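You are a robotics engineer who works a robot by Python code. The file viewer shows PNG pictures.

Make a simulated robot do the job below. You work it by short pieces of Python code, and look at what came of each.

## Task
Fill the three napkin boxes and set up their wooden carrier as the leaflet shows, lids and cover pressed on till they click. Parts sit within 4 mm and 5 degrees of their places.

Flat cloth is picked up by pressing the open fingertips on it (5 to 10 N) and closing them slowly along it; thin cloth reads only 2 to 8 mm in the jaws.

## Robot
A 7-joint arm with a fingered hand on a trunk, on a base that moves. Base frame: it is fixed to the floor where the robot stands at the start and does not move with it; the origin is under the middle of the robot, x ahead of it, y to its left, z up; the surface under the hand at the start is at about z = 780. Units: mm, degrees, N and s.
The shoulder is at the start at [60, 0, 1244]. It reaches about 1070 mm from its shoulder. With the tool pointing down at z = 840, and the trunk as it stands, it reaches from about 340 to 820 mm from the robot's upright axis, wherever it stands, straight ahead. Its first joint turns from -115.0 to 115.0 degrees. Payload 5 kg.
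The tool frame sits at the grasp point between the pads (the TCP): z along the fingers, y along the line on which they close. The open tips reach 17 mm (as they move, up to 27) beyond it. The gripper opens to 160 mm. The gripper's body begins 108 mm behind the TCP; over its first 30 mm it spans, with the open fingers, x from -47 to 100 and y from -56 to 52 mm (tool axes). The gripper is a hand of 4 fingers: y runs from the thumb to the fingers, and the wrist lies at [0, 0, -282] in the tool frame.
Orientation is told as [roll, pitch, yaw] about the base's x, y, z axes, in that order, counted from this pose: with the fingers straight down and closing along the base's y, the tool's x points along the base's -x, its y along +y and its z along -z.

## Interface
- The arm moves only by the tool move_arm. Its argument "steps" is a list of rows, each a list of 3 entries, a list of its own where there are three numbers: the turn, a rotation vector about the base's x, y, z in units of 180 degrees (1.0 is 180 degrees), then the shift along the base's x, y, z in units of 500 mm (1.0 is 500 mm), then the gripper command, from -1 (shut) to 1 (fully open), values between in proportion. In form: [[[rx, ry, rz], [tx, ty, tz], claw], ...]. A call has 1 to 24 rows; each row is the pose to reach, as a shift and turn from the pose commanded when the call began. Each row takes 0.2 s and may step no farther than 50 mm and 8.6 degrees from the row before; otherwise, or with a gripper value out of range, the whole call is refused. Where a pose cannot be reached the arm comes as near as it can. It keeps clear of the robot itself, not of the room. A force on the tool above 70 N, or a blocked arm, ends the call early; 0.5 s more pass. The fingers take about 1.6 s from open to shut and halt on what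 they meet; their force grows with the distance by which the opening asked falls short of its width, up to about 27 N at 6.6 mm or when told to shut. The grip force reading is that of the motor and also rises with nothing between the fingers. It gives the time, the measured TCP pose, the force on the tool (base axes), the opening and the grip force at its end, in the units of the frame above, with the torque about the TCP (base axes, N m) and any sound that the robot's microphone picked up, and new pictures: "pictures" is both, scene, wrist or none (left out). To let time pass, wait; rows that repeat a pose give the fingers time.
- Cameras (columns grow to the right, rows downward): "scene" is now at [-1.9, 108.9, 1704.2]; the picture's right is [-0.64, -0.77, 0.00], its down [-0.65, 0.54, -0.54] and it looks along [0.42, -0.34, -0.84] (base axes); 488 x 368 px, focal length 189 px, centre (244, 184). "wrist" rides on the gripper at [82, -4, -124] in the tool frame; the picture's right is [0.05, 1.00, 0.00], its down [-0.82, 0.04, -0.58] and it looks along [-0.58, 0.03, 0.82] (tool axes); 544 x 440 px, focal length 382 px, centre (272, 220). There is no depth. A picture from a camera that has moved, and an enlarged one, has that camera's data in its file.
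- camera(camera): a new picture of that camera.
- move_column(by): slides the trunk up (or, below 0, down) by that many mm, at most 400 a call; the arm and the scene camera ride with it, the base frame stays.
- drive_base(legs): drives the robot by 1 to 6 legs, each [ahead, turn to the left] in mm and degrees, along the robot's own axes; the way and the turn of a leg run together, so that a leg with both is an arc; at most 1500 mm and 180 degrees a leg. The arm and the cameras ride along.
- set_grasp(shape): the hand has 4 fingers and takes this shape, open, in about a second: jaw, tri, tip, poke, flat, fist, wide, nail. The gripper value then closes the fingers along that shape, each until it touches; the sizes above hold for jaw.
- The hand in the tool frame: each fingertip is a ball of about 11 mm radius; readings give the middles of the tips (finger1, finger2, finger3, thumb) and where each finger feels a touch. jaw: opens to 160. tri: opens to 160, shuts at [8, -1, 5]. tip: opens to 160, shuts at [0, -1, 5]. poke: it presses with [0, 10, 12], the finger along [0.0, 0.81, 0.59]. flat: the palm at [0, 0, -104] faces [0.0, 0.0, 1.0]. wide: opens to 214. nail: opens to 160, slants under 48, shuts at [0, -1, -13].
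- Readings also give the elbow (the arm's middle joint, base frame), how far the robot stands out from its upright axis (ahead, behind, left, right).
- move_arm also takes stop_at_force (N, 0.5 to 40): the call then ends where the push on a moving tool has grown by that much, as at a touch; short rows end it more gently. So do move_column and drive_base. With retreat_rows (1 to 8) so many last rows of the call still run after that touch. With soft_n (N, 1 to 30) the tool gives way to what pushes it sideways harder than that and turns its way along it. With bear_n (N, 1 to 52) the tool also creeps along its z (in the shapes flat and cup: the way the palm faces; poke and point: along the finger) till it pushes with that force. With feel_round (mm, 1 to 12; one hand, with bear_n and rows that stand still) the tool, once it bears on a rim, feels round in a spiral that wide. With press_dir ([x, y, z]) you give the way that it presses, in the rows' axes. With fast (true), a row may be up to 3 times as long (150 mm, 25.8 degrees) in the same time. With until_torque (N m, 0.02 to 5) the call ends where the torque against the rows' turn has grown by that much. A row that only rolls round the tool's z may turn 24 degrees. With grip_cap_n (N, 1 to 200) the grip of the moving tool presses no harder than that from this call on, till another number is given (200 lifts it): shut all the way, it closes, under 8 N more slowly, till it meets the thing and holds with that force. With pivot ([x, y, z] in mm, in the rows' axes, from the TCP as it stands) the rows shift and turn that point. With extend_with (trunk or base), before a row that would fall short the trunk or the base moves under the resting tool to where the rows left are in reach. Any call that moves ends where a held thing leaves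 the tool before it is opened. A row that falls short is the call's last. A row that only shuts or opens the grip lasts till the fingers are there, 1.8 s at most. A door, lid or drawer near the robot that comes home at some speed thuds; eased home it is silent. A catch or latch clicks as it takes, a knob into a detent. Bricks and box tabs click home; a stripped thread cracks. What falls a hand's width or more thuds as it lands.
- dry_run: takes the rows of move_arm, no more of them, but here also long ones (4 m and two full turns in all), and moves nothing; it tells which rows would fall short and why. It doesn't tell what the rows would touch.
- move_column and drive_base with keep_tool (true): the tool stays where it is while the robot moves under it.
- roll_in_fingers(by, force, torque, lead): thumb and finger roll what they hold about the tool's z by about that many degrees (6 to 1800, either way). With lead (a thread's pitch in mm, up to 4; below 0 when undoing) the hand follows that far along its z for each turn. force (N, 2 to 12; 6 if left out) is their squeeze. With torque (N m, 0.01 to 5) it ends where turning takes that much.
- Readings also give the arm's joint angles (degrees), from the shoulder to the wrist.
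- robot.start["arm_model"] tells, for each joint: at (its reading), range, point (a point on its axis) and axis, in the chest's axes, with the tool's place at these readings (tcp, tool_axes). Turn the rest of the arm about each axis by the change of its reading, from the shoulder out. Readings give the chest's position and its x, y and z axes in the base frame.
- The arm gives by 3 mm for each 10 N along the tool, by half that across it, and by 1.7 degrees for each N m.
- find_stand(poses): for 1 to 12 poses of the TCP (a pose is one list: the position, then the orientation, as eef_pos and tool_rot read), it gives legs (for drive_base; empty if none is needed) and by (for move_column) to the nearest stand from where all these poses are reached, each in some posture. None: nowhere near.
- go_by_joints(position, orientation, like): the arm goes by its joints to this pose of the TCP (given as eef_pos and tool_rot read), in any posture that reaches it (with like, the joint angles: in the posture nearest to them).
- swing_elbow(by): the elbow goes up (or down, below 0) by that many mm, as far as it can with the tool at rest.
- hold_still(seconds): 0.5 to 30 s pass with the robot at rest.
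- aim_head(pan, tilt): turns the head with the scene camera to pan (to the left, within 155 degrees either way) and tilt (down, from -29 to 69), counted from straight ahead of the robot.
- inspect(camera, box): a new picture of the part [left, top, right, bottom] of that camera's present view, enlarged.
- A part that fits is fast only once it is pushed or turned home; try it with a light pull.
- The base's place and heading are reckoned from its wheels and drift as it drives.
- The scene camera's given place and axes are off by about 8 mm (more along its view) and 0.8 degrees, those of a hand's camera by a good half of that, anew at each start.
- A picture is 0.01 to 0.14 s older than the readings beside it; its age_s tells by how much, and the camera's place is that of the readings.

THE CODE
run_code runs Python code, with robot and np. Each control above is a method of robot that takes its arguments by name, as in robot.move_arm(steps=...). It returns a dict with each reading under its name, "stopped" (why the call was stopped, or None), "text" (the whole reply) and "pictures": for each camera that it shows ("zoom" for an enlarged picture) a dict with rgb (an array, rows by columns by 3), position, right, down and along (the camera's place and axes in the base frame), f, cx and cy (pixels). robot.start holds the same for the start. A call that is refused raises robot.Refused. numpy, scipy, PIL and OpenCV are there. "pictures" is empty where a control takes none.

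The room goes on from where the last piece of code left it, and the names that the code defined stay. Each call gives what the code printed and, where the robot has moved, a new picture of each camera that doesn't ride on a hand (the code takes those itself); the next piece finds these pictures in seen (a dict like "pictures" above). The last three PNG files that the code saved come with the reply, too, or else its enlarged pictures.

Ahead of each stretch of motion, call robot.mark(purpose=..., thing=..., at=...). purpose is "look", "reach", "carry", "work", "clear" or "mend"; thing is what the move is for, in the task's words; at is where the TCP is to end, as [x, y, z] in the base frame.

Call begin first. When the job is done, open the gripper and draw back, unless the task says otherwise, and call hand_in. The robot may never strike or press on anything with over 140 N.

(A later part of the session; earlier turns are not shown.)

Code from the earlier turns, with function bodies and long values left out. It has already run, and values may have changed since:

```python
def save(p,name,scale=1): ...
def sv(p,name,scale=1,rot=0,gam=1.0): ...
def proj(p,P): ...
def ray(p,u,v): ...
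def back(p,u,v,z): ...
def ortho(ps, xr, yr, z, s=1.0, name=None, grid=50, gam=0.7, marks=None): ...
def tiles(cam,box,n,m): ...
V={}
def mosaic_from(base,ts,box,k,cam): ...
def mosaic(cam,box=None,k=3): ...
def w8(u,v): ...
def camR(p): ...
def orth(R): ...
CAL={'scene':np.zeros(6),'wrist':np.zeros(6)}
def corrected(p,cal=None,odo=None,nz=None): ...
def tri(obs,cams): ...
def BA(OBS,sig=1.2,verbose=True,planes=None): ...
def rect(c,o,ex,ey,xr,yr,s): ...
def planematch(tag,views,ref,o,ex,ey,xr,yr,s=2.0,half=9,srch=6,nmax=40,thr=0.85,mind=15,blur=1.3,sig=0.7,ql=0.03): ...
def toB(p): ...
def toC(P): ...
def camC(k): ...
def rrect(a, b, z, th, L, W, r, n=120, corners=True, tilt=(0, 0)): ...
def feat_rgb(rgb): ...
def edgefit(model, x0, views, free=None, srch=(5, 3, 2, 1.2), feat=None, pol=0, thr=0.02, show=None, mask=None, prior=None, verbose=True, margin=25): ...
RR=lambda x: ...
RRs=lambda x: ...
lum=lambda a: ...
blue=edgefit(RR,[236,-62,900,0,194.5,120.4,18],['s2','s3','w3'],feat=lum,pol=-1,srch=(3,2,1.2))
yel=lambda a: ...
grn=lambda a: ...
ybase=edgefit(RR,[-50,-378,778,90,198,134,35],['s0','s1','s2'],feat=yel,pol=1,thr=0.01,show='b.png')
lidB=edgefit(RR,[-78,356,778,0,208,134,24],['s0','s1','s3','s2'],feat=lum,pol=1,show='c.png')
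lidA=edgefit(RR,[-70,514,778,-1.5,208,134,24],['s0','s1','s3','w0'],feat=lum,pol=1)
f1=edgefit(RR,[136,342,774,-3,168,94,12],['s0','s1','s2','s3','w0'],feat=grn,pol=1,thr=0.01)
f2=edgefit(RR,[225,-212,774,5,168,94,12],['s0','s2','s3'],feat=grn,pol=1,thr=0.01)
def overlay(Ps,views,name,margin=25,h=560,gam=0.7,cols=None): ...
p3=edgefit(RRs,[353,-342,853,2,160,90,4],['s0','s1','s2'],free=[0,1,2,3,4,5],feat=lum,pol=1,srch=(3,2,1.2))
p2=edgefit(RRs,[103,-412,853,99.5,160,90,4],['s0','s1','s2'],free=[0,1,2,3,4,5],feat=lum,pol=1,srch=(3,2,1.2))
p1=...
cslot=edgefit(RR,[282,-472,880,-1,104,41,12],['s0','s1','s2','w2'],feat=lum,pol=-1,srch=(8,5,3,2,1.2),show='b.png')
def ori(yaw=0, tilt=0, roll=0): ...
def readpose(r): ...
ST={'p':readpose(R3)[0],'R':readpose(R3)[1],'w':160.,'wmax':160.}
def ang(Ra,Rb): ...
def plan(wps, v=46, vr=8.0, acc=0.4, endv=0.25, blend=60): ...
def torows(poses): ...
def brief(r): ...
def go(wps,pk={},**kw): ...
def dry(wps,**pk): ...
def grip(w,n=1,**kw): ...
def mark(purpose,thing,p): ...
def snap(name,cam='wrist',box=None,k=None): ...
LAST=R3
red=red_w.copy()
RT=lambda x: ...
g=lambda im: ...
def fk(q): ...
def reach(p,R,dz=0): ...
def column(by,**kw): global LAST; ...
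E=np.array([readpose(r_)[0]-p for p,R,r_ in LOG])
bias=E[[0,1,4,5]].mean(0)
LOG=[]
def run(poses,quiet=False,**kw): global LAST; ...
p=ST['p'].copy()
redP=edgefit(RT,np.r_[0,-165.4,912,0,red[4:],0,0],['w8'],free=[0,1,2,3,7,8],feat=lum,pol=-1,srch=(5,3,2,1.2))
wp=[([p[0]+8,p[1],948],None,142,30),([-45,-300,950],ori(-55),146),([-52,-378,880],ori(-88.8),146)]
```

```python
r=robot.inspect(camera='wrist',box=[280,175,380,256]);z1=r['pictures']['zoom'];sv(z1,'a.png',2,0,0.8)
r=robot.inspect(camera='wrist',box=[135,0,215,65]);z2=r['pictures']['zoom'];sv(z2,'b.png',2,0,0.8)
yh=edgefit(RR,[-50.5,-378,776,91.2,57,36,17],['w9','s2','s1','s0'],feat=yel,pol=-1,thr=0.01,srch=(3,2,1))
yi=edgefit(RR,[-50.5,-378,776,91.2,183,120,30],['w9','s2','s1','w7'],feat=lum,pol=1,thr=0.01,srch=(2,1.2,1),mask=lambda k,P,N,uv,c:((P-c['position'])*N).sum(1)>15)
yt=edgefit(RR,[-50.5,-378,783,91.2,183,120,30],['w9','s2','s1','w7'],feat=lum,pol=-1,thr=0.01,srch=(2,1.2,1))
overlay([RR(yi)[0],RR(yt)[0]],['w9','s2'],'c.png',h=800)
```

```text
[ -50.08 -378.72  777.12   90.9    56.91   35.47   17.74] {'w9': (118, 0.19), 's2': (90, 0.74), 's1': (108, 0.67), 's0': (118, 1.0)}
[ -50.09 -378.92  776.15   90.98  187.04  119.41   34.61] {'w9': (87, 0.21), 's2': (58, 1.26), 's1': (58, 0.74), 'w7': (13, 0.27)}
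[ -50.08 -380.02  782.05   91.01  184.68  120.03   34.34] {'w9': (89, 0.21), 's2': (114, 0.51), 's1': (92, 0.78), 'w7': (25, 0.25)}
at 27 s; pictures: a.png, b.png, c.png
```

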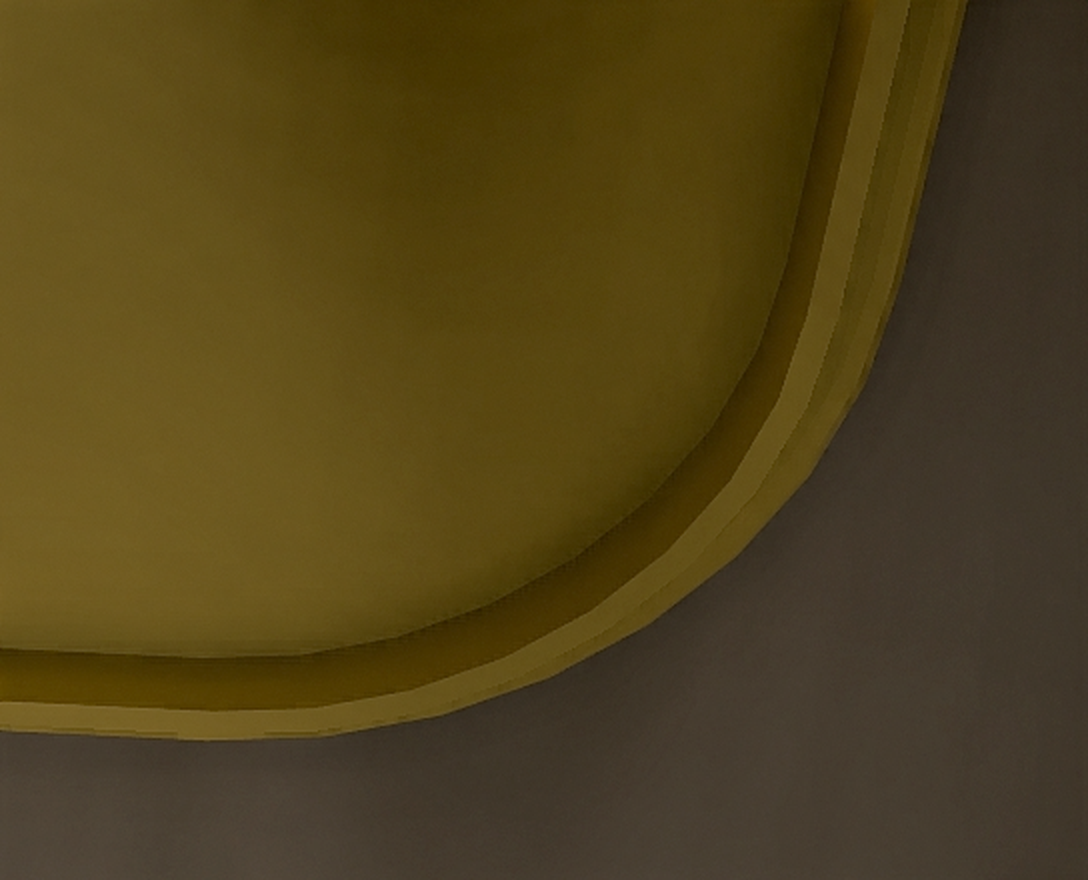

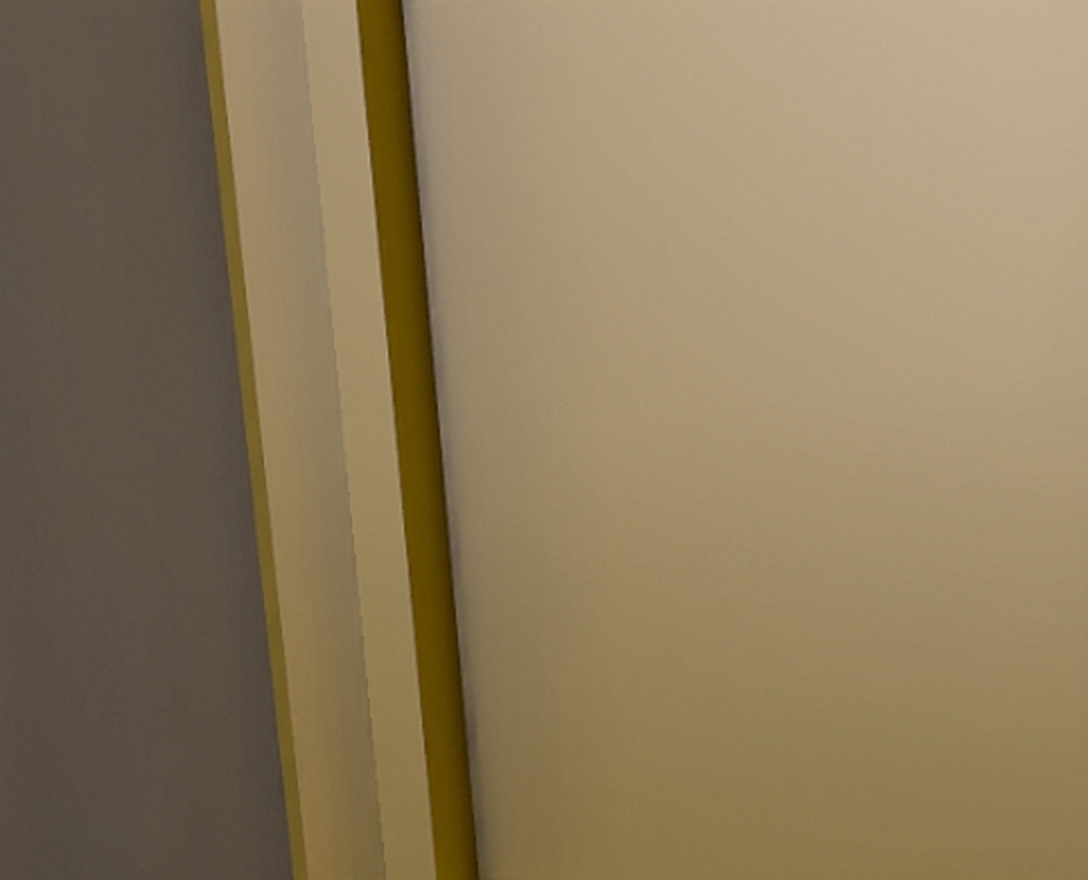

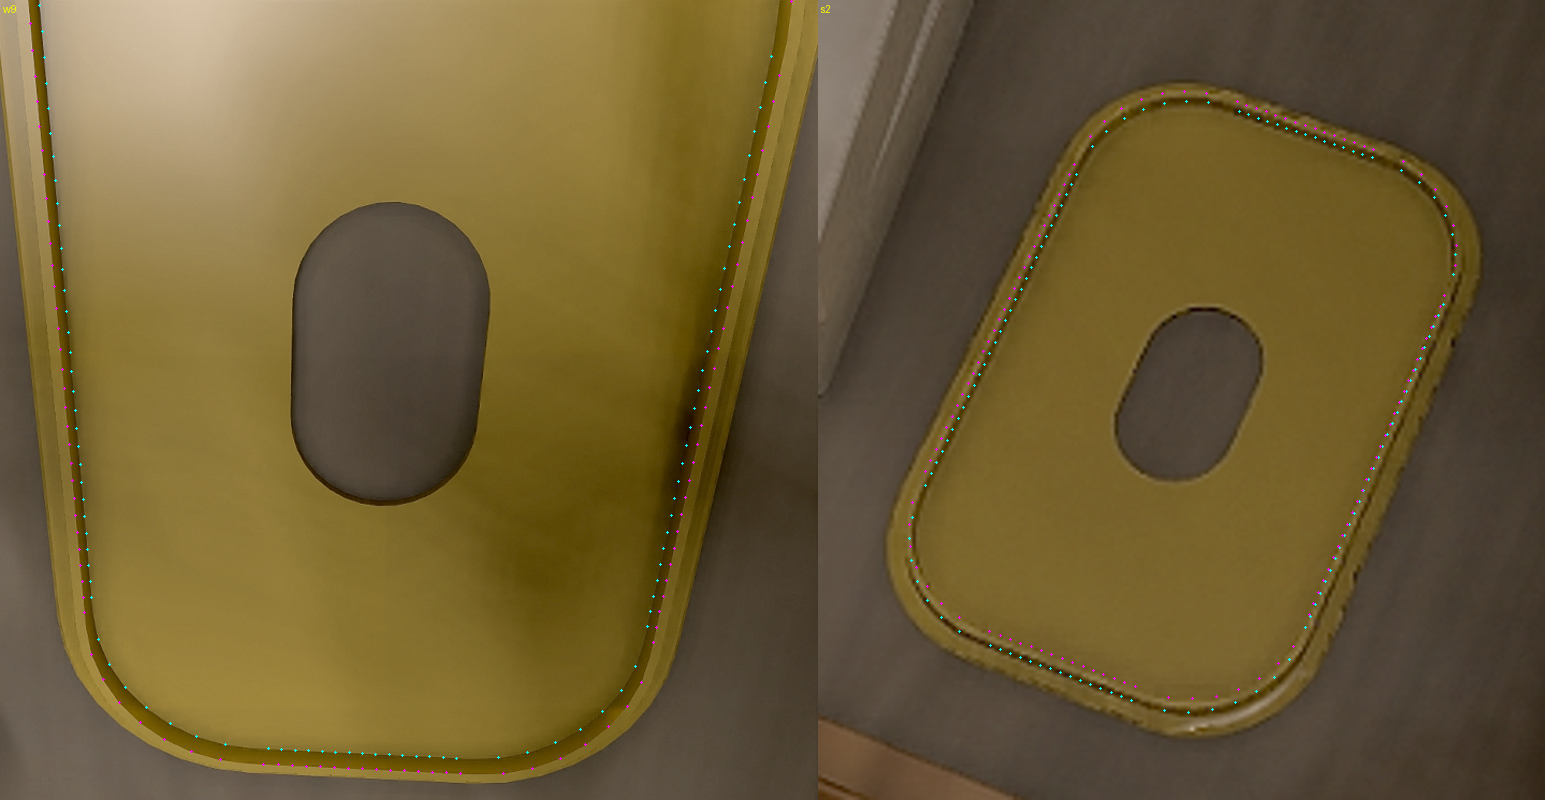

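```python
mark('reach','yellow base',[-49.2,-378.8,792])
r=go([([-49.2,-378.8,835],ori(-89,0,0.7),139,0),([-49.2,-378.8,799],)],pk=dict(v=34))
r=go([([-49.2,-378.8,785],)],pk=dict(v=3.5,acc=1,endv=1),stop_at_force=2)
snap('w10'); sv(V['w10'],'a.png',0.7,0,0.8)
```

```text
rows 5
t 28.2 at [ -48.4 -378.2  799.7] -cmd [0.8 0.6 0.7] rot [-0.3  -0.1  -0.31] F [-0.3  0.1 -0.3] M [-0.07 -0.01  0.04] w 137.9 gf 0.0 | stopped: None
   fingertips: [[30.2, 79.5, 6.5], [0.3, 79.7, 7.4], [-30.2, 80.2, 5.7], [0.3, -81.9, 4.2]] | joint angles: [25.5, 64.7, -23.6, 118.7, -77.9, -24.9, 55.4] | elbow: [454.3, -570.9, 1447.2] | joints allow a turn about the tool's z of: [300.0, -270.0] | trunk travel left (down, up): [-924.0, 66.0]
rows 5
t 29.1 at [ -48.1 -378.5  796.8] -cmd [ 1.1  0.3 -0. ] rot [-0.3   0.1  -0.21] F [-0.6 -0.1  0.8] M [-0.01  0.01  0.02] w 138.0 gf 0.0 | stopped: stopped in row 2: the force on the tool changed by as much as was asked; the commanded pose now lies on the row's line, as far along as the tool got
   fingertips: [[30.2, 79.5, 6.5], [0.3, 79.7, 7.4], [-30.2, 80.2, 5.7], [0.3, -81.9, 4.2]] | touch: [-, -, -, [0.9, -84.8, 15.7]] | joint angles: [25.5, 64.9, -23.5, 118.5, -78.0, -24.8, 55.4] | elbow: [458.0, -571.1, 1447.4] | joints allow a turn about the tool's z of: [310.0, -270.0] | trunk travel left (down, up): [-924.0, 66.0] | stopped in row 2: the force on the tool changed by as much as was asked; the commanded pose now lies on the row's line, as far along as the tool got
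at 29 s; pictures: scene, a.png
```

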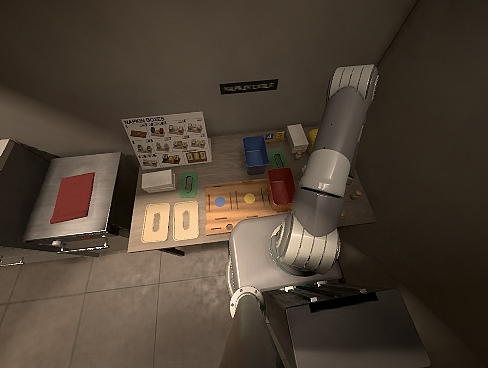

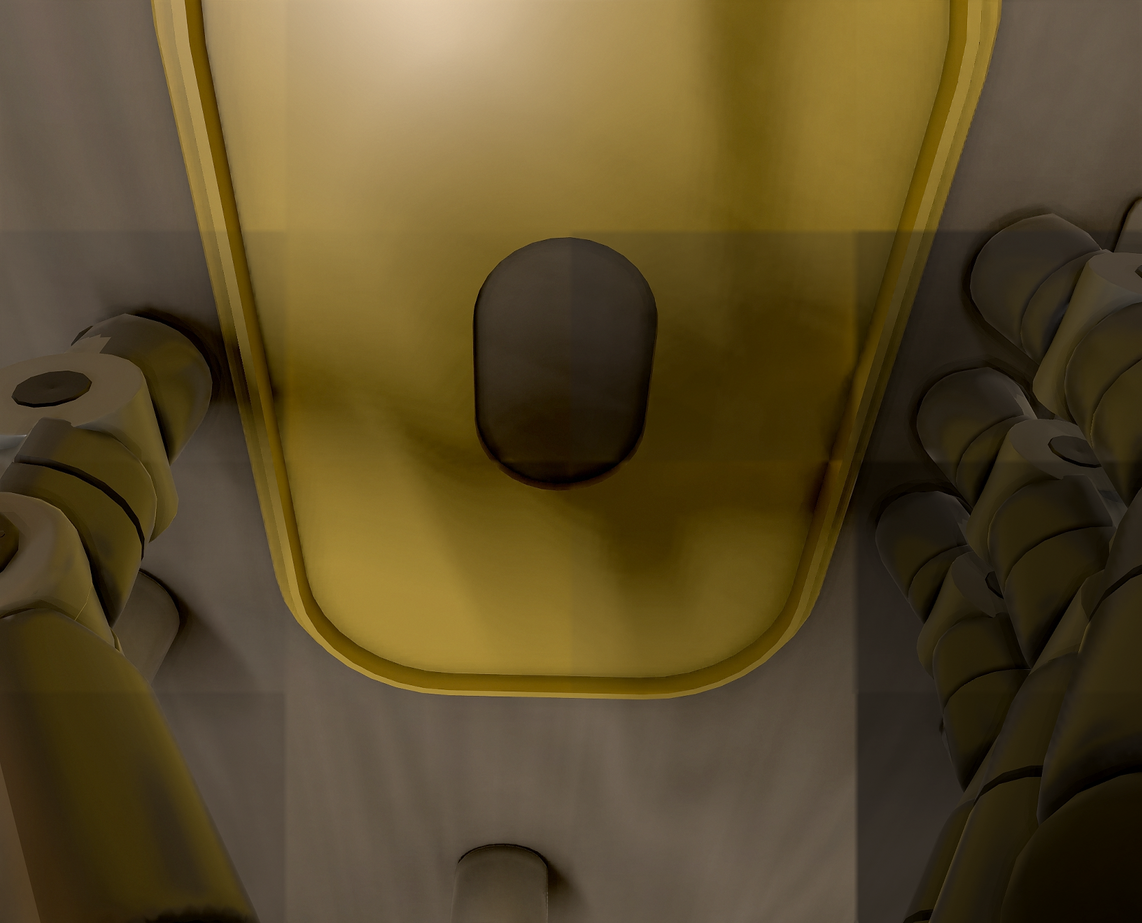

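```python
DZ=6.7
for cam,k in (('scene','s3'),('wrist','w3')):
    CAL[cam][:3]+=orth(camR(V[k])).T@np.array([0,0,DZ])
for o in (red,blue,p1,p2,p3,cslot,lidA,lidB,f1,f2,ybase,yh,yi,yt,redP): o[2]+=DZ
print(CAL)
y10=edgefit(RR,yh,['w10'],free=[0,1,2,3],feat=yel,pol=-1,thr=0.01,srch=(3,2,1))
y10=edgefit(RR,yt,['w10'],free=[0,1,2,3],feat=lum,pol=-1,thr=0.01,srch=(2,1.2,1))
mark('reach','yellow base',[-49.2,-378.8,799])
p=ST['p'].copy(); p[2]=799.0
r=run([(p,ST['R'],134),(p,ST['R'],0)],grip_cap_n=10)
snap('w11'); sv(V['w11'],'a.png',0.7,0,0.8)
y11=edgefit(RT,np.r_[yt,0,0],['w11'],free=[0,1,2,3,7,8],feat=lum,pol=-1,thr=0.01,srch=(2,1.2,1))
```

```text
{'scene': array([-2.66, -6.52, -5.5 , -0.36, -0.28,  0.75]), 'wrist': array([-1.58,  3.47, -5.2 , -0.01,  0.32, -0.16])}
[ -50.91 -377.77  786.81   90.95   56.91   35.47   17.74] {'w10': (118, 0.25)}
[ -50.75 -379.49  791.18   91.04  184.68  120.03   34.34] {'w10': (77, 0.23)}
t 31.0 at [ -48.3 -378.7  800.3] -cmd [0.9 0.1 1.3] rot [-0.2  -0.1  -0.31] F [-0.7 -0.2  1.6] M [-0.    0.02 -0.03] w 113.0 gf 5.3 | stopped: None
   fingertips: [[29.6, 65.6, 5.6], [-0.3, 65.8, 6.2], [-30.1, 65.9, 6.1], [0.1, -72.4, 3.6]] | touch: [[30.0, 57.7, 12.1], [0.6, 58.4, 11.3], [-30.0, 59.1, 13.7], [-0.1, -64.0, 10.4]] | joint angles: [25.6, 64.6, -23.6, 118.8, -78.1, -24.9, 55.4] | elbow: [455.6, -571.8, 1447.4] | joints allow a turn about the tool's z of: [300.0, -270.0] | trunk travel left (down, up): [-924.0, 66.0]
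[ -50.6  -378.15  789.15   91.04  184.68  120.03   34.34    0.04    0.07] {'w11': (71, 0.06)}
at 31 s; pictures: scene, a.png
```

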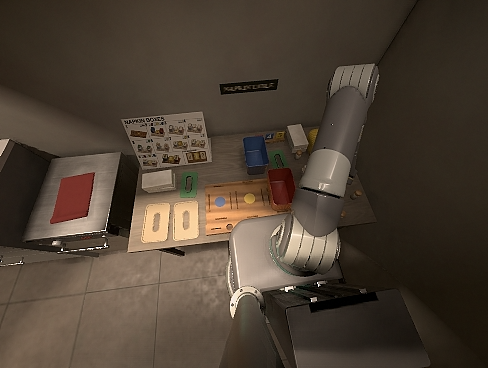

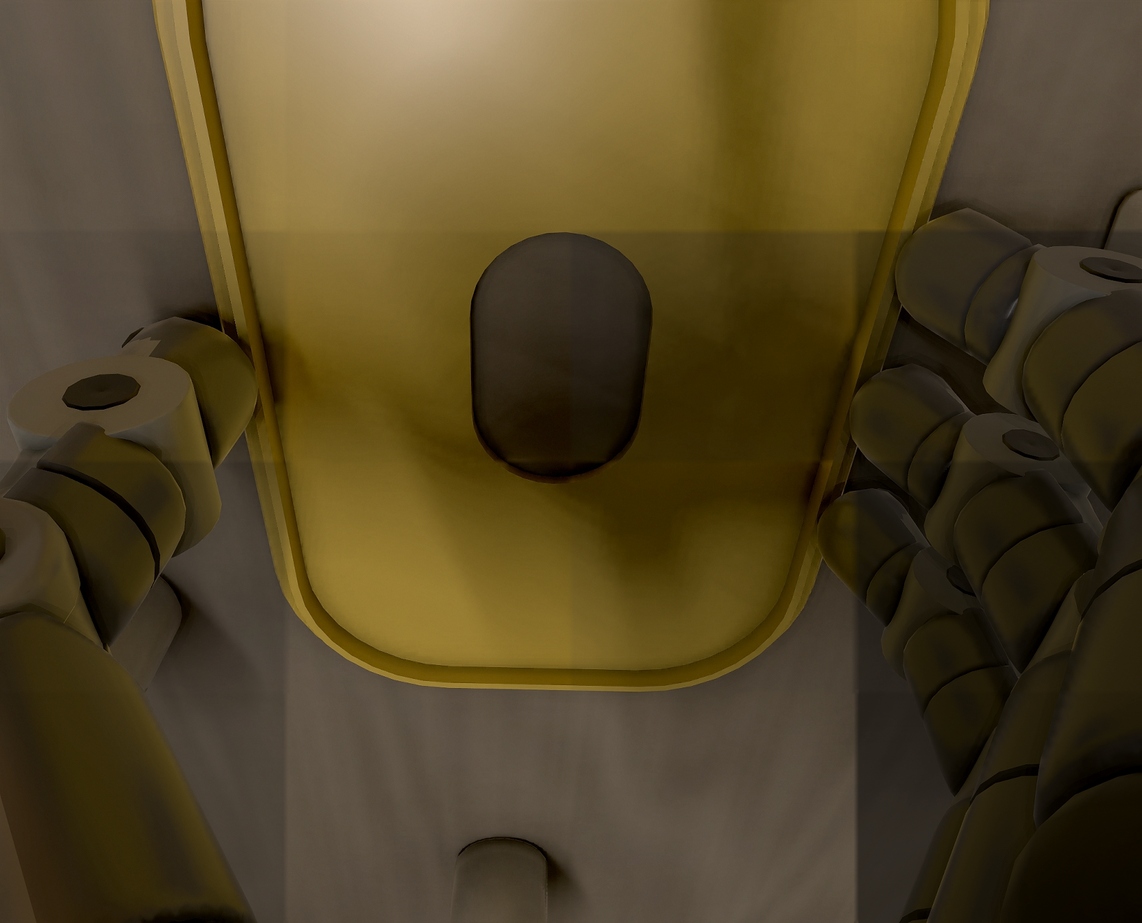

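```python
p=ST['p'].copy(); p[2]=796.6; p[0]+=1.0
mark('reach','yellow base',p)
r=run([(ST['p'],ST['R'],130),(p,ST['R'],130),(p,ST['R'],0)],grip_cap_n=10)
snap('w12'); sv(V['w12'],'a.png',0.7,0,0.8)
y12=edgefit(RT,np.r_[yt,0,0],['w12'],free=[0,1,2,3,7,8],feat=lum,pol=-1,thr=0.01,srch=(2,1.2,1))
```

```text
t 33.5 at [ -48.2 -379.3  796.8] -cmd [-0.  -0.5  0.2] rot [-0.3  -0.   -0.21] F [ 1.  -0.3  2. ] M [-0.04  0.05  0.  ] w 111.2 gf 2.3 | stopped: None
   fingertips: [[30.6, 62.4, 6.2], [-0.2, 62.4, 5.9], [-29.8, 63.7, 6.6], [0.3, -77.5, 4.2]] | touch: [[29.8, 55.8, 11.7], [-0.8, 56.1, 11.9], [-30.0, 56.1, 11.3], [0.5, -71.8, 13.4]] | joint angles: [25.5, 64.8, -23.5, 118.4, -78.4, -24.7, 55.9] | elbow: [455.3, -571.5, 1448.2] | joints allow a turn about the tool's z of: [310.0, -270.0] | trunk travel left (down, up): [-924.0, 66.0]
[ -51.05 -381.61  788.3    90.54  184.68  120.03   34.34    0.48   -0.69] {'w12': (76, 0.3)}
at 33 s; pictures: scene, a.png
```

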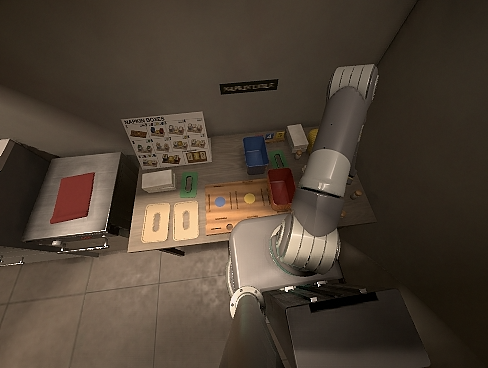

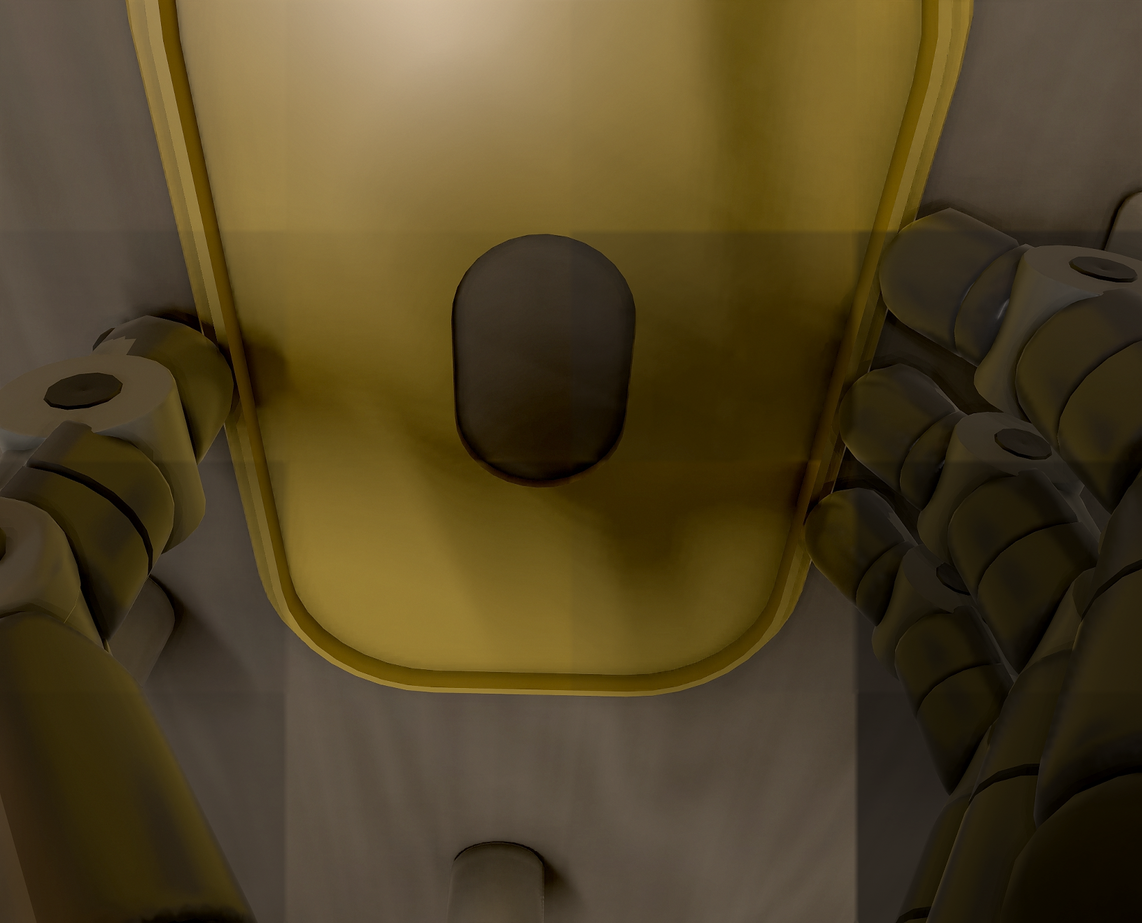

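```python
p=ST['p'].copy()
mark('carry','yellow base',[0,0,812])
r=run([(p+[0,0,d],ST['R'],0) for d in (0.6,1.5,4,8,13)],grip_cap_n=10)
snap('w13'); sv(V['w13'],'a.png',0.7,0,0.8)
y13=edgefit(RT,np.r_[y12[:7]+[0,0,13,0,0,0,0],0,0],['w13'],free=[0,1,2,3,7,8],feat=lum,pol=-1,thr=0.01,srch=(2,1.2,1))
```

```text
t 35.0 at [ -48.1 -379.   809.6] -cmd [ 0.1 -0.2  0. ] rot [-0.3  -0.1  -0.21] F [ 0.3 -0.1 -0.2] M [ 0.02 -0.01 -0.02] w 90.7 gf 0.1 | stopped: None
   fingertips: [[29.8, 52.5, 5.6], [-0.2, 53.2, 6.3], [-30.0, 53.2, 5.9], [-0.5, -61.3, 3.9]] | joint angles: [25.2, 63.1, -24.0, 119.6, -80.2, -24.9, 57.2] | elbow: [452.3, -564.8, 1458.1] | joints allow a turn about the tool's z of: [110.0, -270.0] | trunk travel left (down, up): [-924.0, 66.0]
Traceback (most recent call last):
  File "code34", line 6, in <module>
    y13=edgefit(RT,np.r_[y12[:7]+[0,0,13,0,0,0,0],0,0],['w13'],free=[0,1,2,3,7,8],feat=lum,pol=-1,thr=0.01,srch=(2,1.2,1))
  File "code14", line 33, in edgefit
    t2=proj(c,P+T*0.1)-uv; t2/=np.linalg.norm(t2,axis=1)[:,None]
                ~^~~~
TypeError: unsupported operand type(s) for *: 'NoneType' and 'float'
at 36 s; pictures: scene, a.png
```

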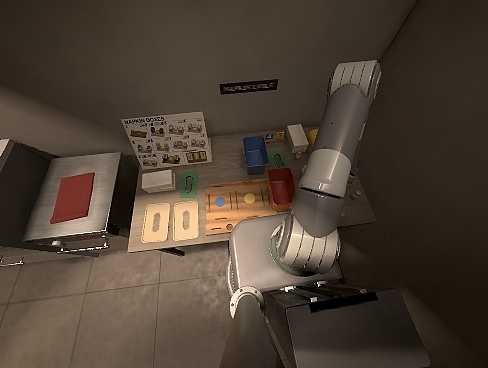

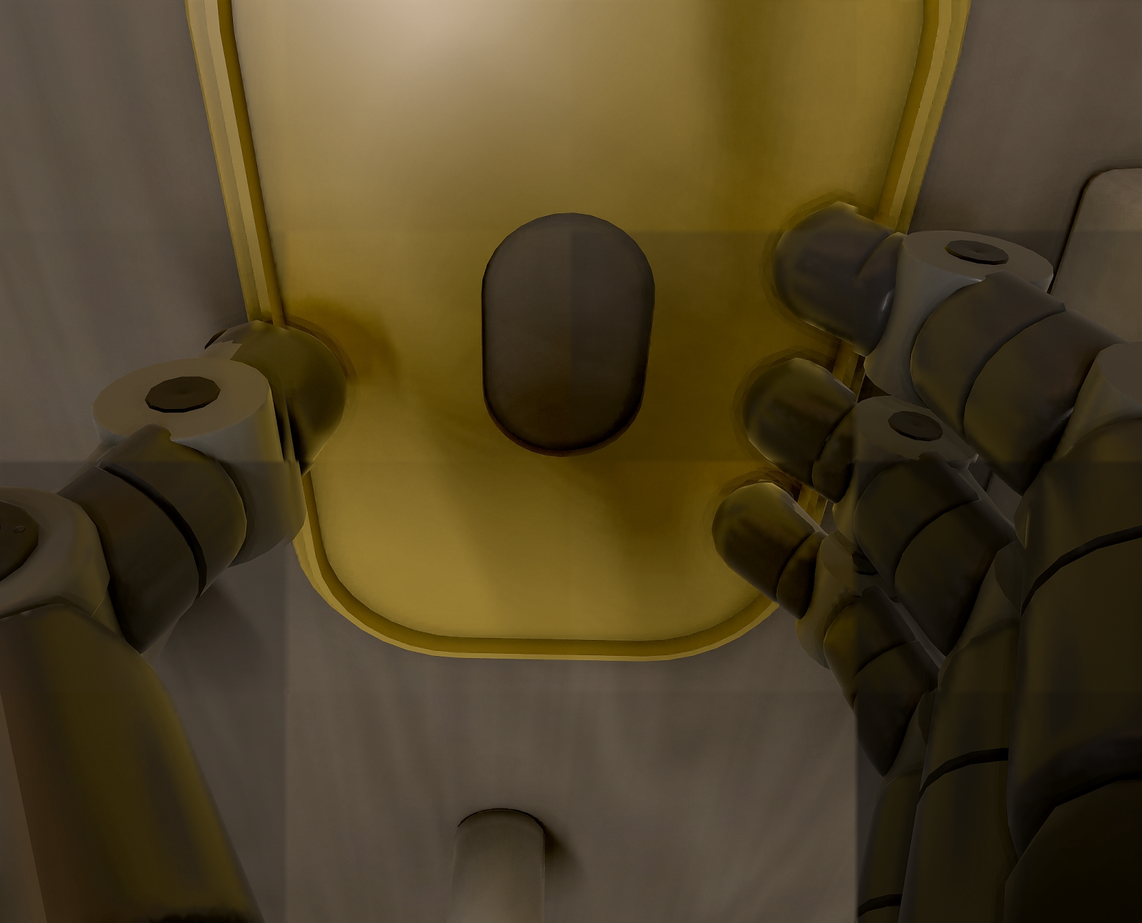

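```python
yh2=edgefit(RR,[-52,-378.5,785,91,56.9,35.5,17.7],['w13'],free=[0,1,3],feat=yel,pol=-1,thr=0.01,srch=(5,3,2,1))
a0=yh2[0]-42
mark('mend','yellow base',[a0,-378.5,795])
r=go([([a0,-378.5,835],ori(-89),90)],pk=dict(v=30),grip_cap_n=200)
r=robot.set_grasp(shape='nail'); LAST=r; ST['w']=160; brief(r)
r=go([([a0,-378.5,815],None,56)],pk=dict(v=5,acc=1,endv=0.5))
snap('w14'); sv(V['w14'],'a.png',0.8,0,0.7)
```

```text
[ -50.07 -376.79  785.     91.35   56.9    35.5    17.7 ] {'w13': (118, 0.25)}
rows 4
t 37.4 at [ -91.6 -379.1  834.7] -cmd [ 0.4 -0.6 -0.3] rot [-0.3  -0.3  -0.31] F [-0.3  0.3  0.1] M [ 0.05 -0.04  0.02] w 88.1 gf 0.1 | stopped: None
   fingertips: [[29.9, 54.0, 7.5], [-1.0, 55.6, 6.6], [-30.0, 54.7, 7.0], [0.0, -56.2, 3.9]] | joint angles: [27.0, 59.5, -26.4, 125.9, -76.1, -26.3, 48.9] | elbow: [436.2, -569.4, 1481.6] | joints allow a turn about the tool's z of: [360.0, -270.0] | trunk travel left (down, up): [-924.0, 66.0]
t 38.3 at [ -91.4 -379.   834.5] -cmd [ 0.7 -0.5 -0.5] rot [-0.2  -0.3  -0.21] F [-0.1  0.7 -0.5] M [-0.    0.02  0.02] w 158.2 gf 0.0 | stopped: None
   fingertips: [[29.6, 120.6, -10.9], [0.2, 89.7, 5.9], [-29.9, 121.6, -12.6], [-0.5, -89.7, 4.6]] | joint angles: [27.0, 59.5, -26.4, 125.9, -76.3, -26.3, 49.0] | elbow: [439.1, -570.8, 1482.7] | trunk travel left (down, up): [-924.0, 66.0]
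rows 5
t 39.8 at [ -90.4 -379.1  815.1] -cmd [ 1.7 -0.6  0.1] rot [-0.2  -0.2  -0.21] F [-0.7 -0.5  0.4] M [0.01 0.   0.02] w 89.1 gf 0.2 | stopped: None
   fingertips: [[30.4, 120.1, -10.2], [-0.2, 48.8, 5.5], [-30.0, 125.6, -15.5], [-0.1, -63.9, 3.6]] | joint angles: [27.6, 62.6, -25.4, 124.2, -72.2, -26.4, 45.8] | elbow: [443.0, -578.3, 1458.9] | joints allow a turn about the tool's z of: [310.0, -270.0] | trunk travel left (down, up): [-924.0, 66.0]
at 40 s; pictures: scene, a.png
```

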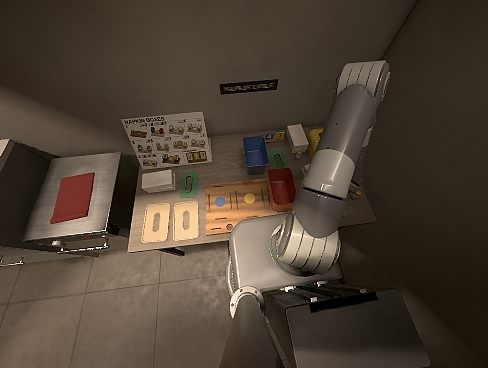

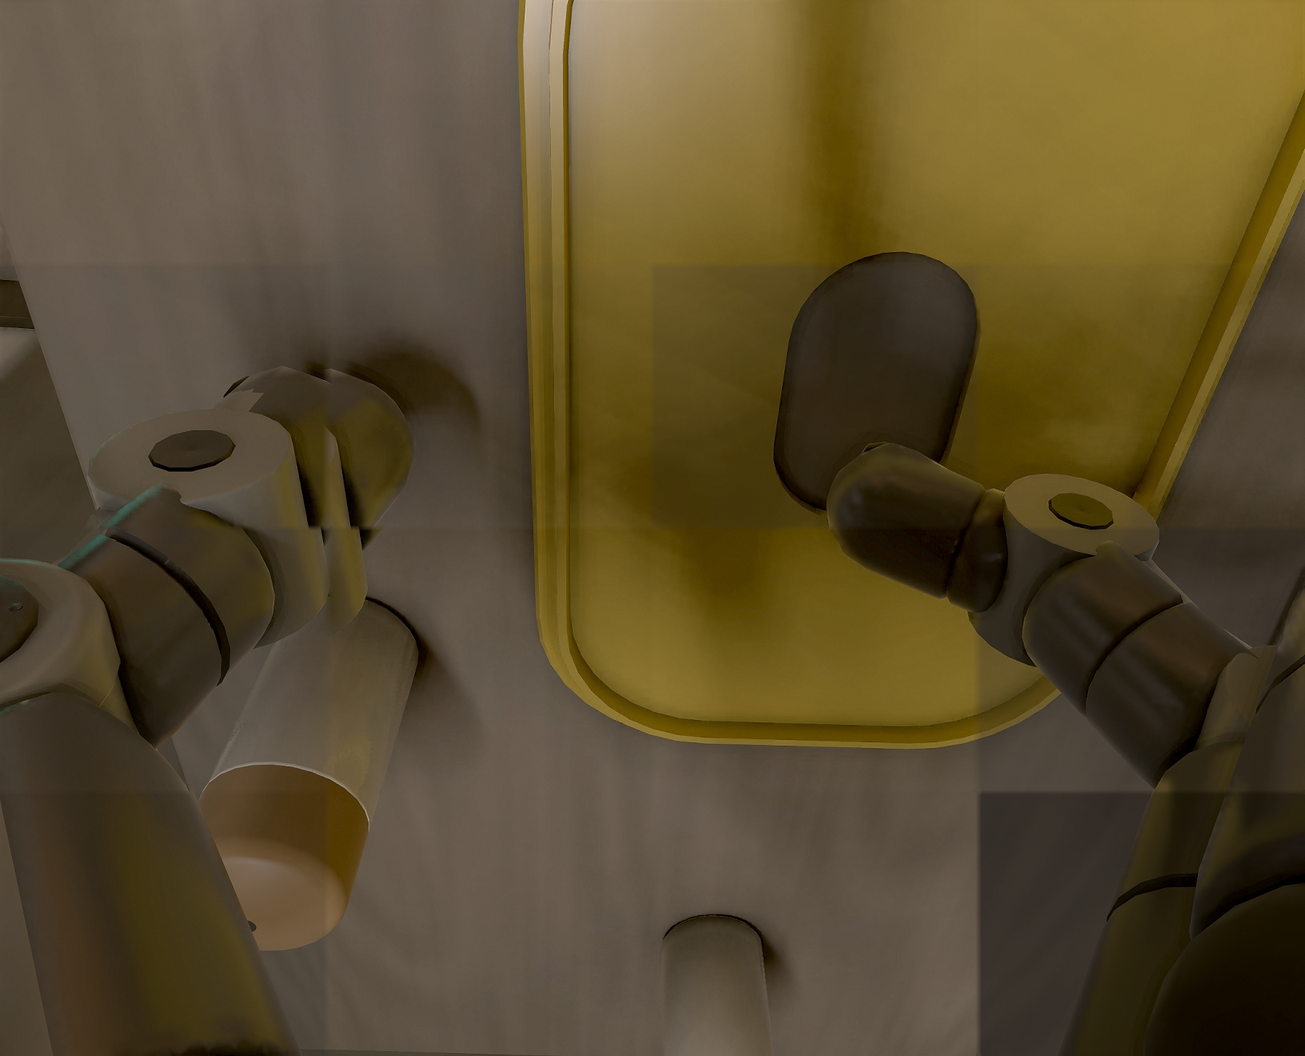

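```python
r=grip(56)
snap('w15'); sv(V['w15'],'a.png',0.8,0,0.7)
print(r['text'])
```

```text
t 41.1 at [ -89.9 -379.2  815.2] -cmd [ 2.2 -0.7  0.2] rot [-0.2  -0.3  -0.21] F [ 0.2  0.  -0.2] M [ 0.01 -0.01 -0.01] w 55.4 gf 0.1 | stopped: None
   mean force: [-0.19, 0.21, -0.15] | fingertips: [[30.4, 121.1, -11.0], [0.2, 38.1, -6.3], [-30.2, 124.2, -15.0], [0.2, -40.0, -7.7]] | joint angles: [27.6, 62.5, -25.4, 124.2, -72.2, -26.4, 45.9] | elbow: [443.0, -578.3, 1458.9] | joints allow a turn about the tool's z of: [310.0, -270.0] | trunk travel left (down, up): [-924.0, 66.0]
t: 41.1
eef_pos: [335.3, -684.1, 815.2]
tool_rot: [0.3, -0.2, -101.5]
ft_force: [0.2, 0.0, -0.2]
mean force: [-0.19, 0.21, -0.15]
moment: [0.01, -0.01, -0.01]
grip_width: 55.4
gripper_force: 0.1
shape: nail
fingertips: [[30.4, 121.1, -11.0], [0.2, 38.1, -6.3], [-30.2, 124.2, -15.0], [0.2, -40.0, -7.7]]
joint angles: [27.6, 62.5, -25.4, 124.2, -72.2, -26.4, 45.9]
elbow: [443.0, -578.3, 1458.9]
joints allow a turn about the tool's z of: [310.0, -270.0]
trunk travel left (down, up): [-924.0, 66.0]
robot x, y, heading: [109.4, -333.8, -10.3]
stands out: [456.0, 302.0, 345.0, 370.0]
chest position: [110.7, -332.1, 1315.2]
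chest axes: [[0.9832, -0.1824, -0.0001], [0.1824, 0.9832, 0.0001], [0.0, -0.0001, 1.0]]
head pan, tilt: [-8.0, 63.9]
at 41 s; pictures: scene, a.png
```

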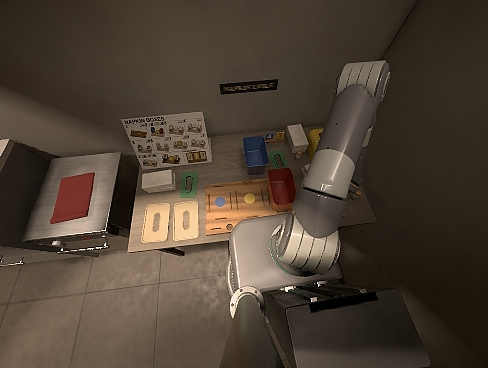

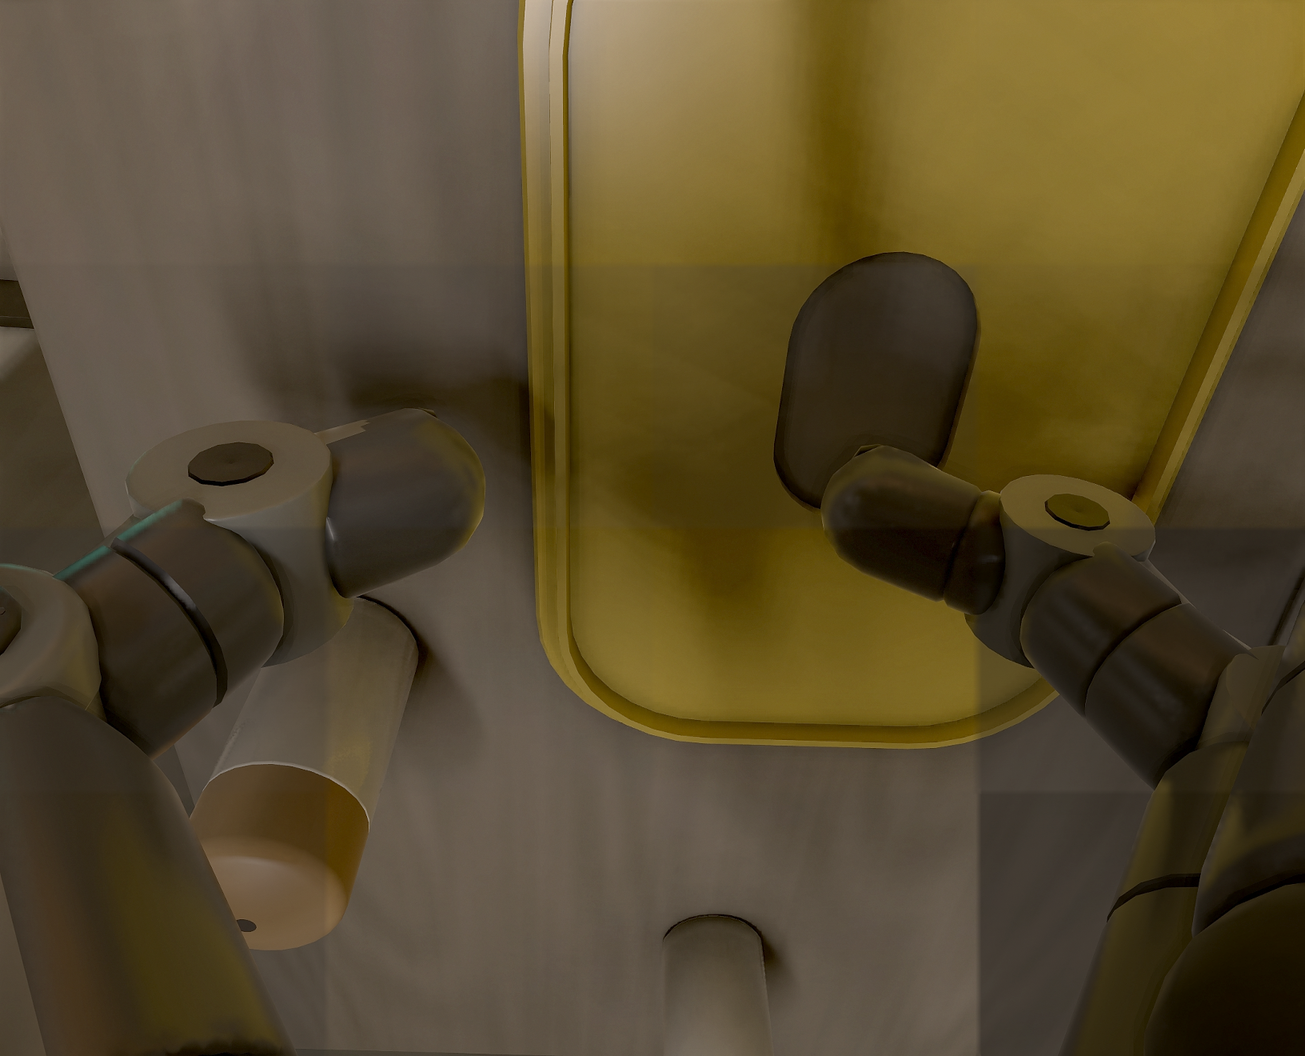

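```python
r=robot.inspect(camera='wrist',box=[125,155,215,228]);sv(r['pictures']['zoom'],'a.png',1.7,0,0.6)
r=robot.inspect(camera='wrist',box=[335,170,425,243]);sv(r['pictures']['zoom'],'b.png',1.7,0,0.6)
c=camC('w15'); p,R=V['w15']['cmd']; p=p+[1.2,-0.6,0]
def toolpt(c,p,R,u,v,x):
    o=(c['position']-p)@R; d=ray(c,u,v)@R; return o+d*(x-o[0])/d[0]
for n,(u,v),x in [('thD',(231,464),14.9),('thM',(-12,612),11.4+3),('fD',(1077,511),11.3),('thnail',(430,411),5),('fnail',(865,448),5)]:
    print(n,toolpt(c,p,R,u/0.8,v/0.8,x))
yh2=edgefit(RR,yh2,['w15'],free=[0,1,3],feat=yel,pol=-1,thr=0.01,srch=(3,2,1))
for n,(u,v),z in [('edge',(529,400),782),('rimout',(556,400),788.5),('rimin',(566,400),788.5),('hole',(781,400),783)]: print(n,back(c,u/0.8,v/0.8,z))
```

```text
thD [ 14.9  -57.97 -26.05]
thM [ 14.4  -72.35 -56.19]
fD [ 11.3   58.32 -23.28]
thnail [  5.   -39.33   8.85]
fnail [ 5.   34.3   2.83]
[ -49.16 -377.29  785.     91.37   56.9    35.5    17.7 ] {'w15': (96, 0.83)}
edge [-116.06 -384.34  782.  ]
rimout [-110.23 -380.54  788.5 ]
rimin [-108.33 -380.41  788.5 ]
hole [ -66.31 -380.4   783.  ]
at 41 s; pictures: a.png, b.png
```

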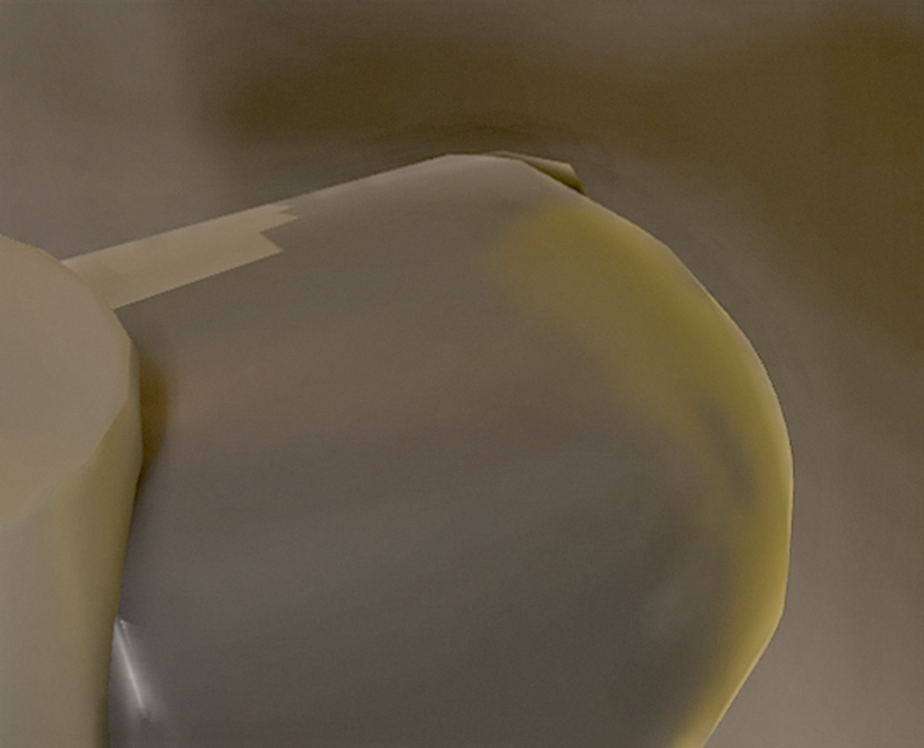

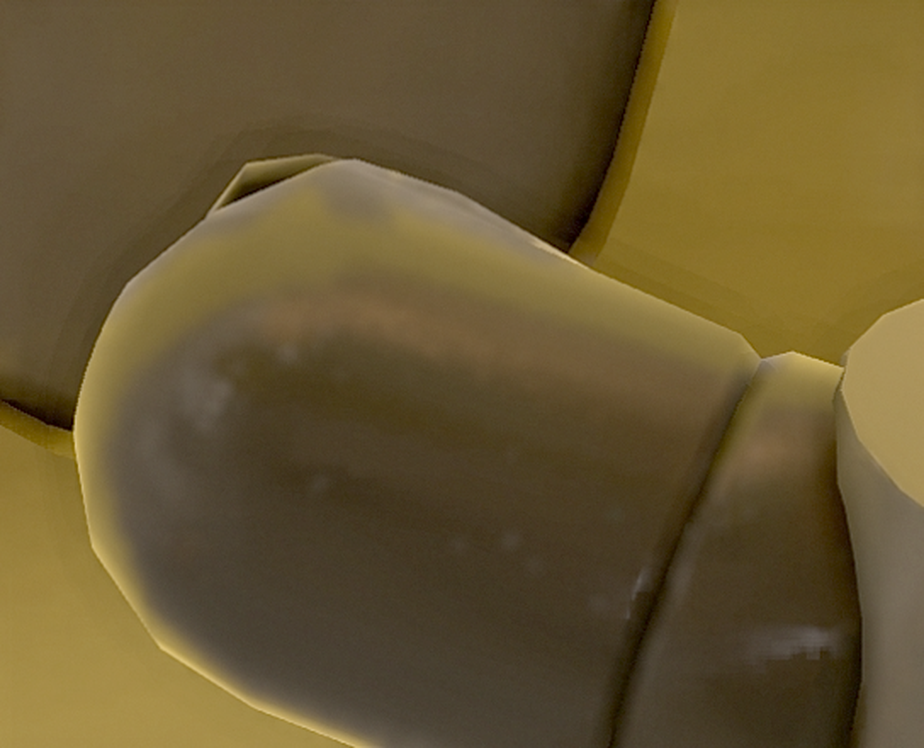

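```python
p=ST['p']+[0.3,1.2,0]
dry([([p[0],p[1],960],ori(-89),0),([0,55,950],ori(-180),0),([0,41.5,800],)])
mark('mend','yellow base',[p[0],p[1],783])
r=go([([p[0],p[1],794],ori(-88.6),45)],pk=dict(v=9,acc=1,endv=0.5))
r=go([([p[0],p[1],776],)],pk=dict(v=3.5,acc=1,endv=1),stop_at_force=3)
snap('w16'); sv(V['w16'],'a.png',0.8,0,0.7)
```

```text
19 rows: would fall short: row 12, 13, 14, 15, 16 (row 12: joint 4, 7 at its end (1 is at the shoulder); short by 13.0 mm and 3.0 degrees; another posture of the arm reaches the last pose; with extend_with the robot looks for a place from which the rows are in reach)
fingertips at the last pose, as now bent (base frame): [[517.0, -417.0, 811.0], [505.0, -329.0, 806.0], [457.0, -407.0, 815.0], [522.0, -253.0, 808.0]]
rows 3
t 42.2 at [ -92.3 -378.3  794.3] -cmd [-0.6 -1.   0.3] rot [-0.11  0.3  -0.11] F [-0.8 -0.6 -0.2] M [0.01 0.02 0.01] w 40.5 gf 0.1 | stopped: None
   fingertips: [[30.3, 123.7, -14.0], [0.3, 30.7, -12.6], [-30.2, 124.7, -15.6], [-0.2, -34.6, -12.3]] | joint angles: [27.8, 65.6, -24.5, 122.2, -69.8, -26.1, 44.0] | elbow: [447.2, -582.4, 1440.7] | joints allow a turn about the tool's z of: [310.0, -260.0] | trunk travel left (down, up): [-924.0, 66.0]
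rows 6
t 44.1 at [ -89.6 -376.5  778.4] -cmd [0. 0. 0.] rot [-0.2  -0.   -0.11] F [1.5 0.1 3.1] M [ 0.03 -0.41  0.  ] w 39.0 gf 8.1 | stopped: stopped in row 6: the force on the tool changed by as much as was asked; the commanded pose now lies on the row's line, as far along as the tool got
   fingertips: [[30.4, 118.8, -10.1], [0.4, 29.0, -12.5], [-29.7, 120.2, -10.3], [0.3, -34.4, -13.7]] | touch: [[30.9, 119.4, -0.8], [-1.1, 22.7, -3.5], [-29.4, 120.4, -1.3], [2.8, -24.6, -2.2]] | joint angles: [28.0, 68.0, -23.9, 120.7, -66.6, -26.6, 41.7] | elbow: [449.8, -587.9, 1425.8] | joints allow a turn about the tool's z of: [310.0, -260.0] | trunk travel left (down, up): [-924.0, 66.0] | stopped in row 6: the force on the tool changed by as much as was asked; the commanded pose now lies on the row's line, as far along as the tool got
at 44 s; pictures: scene, a.png
```

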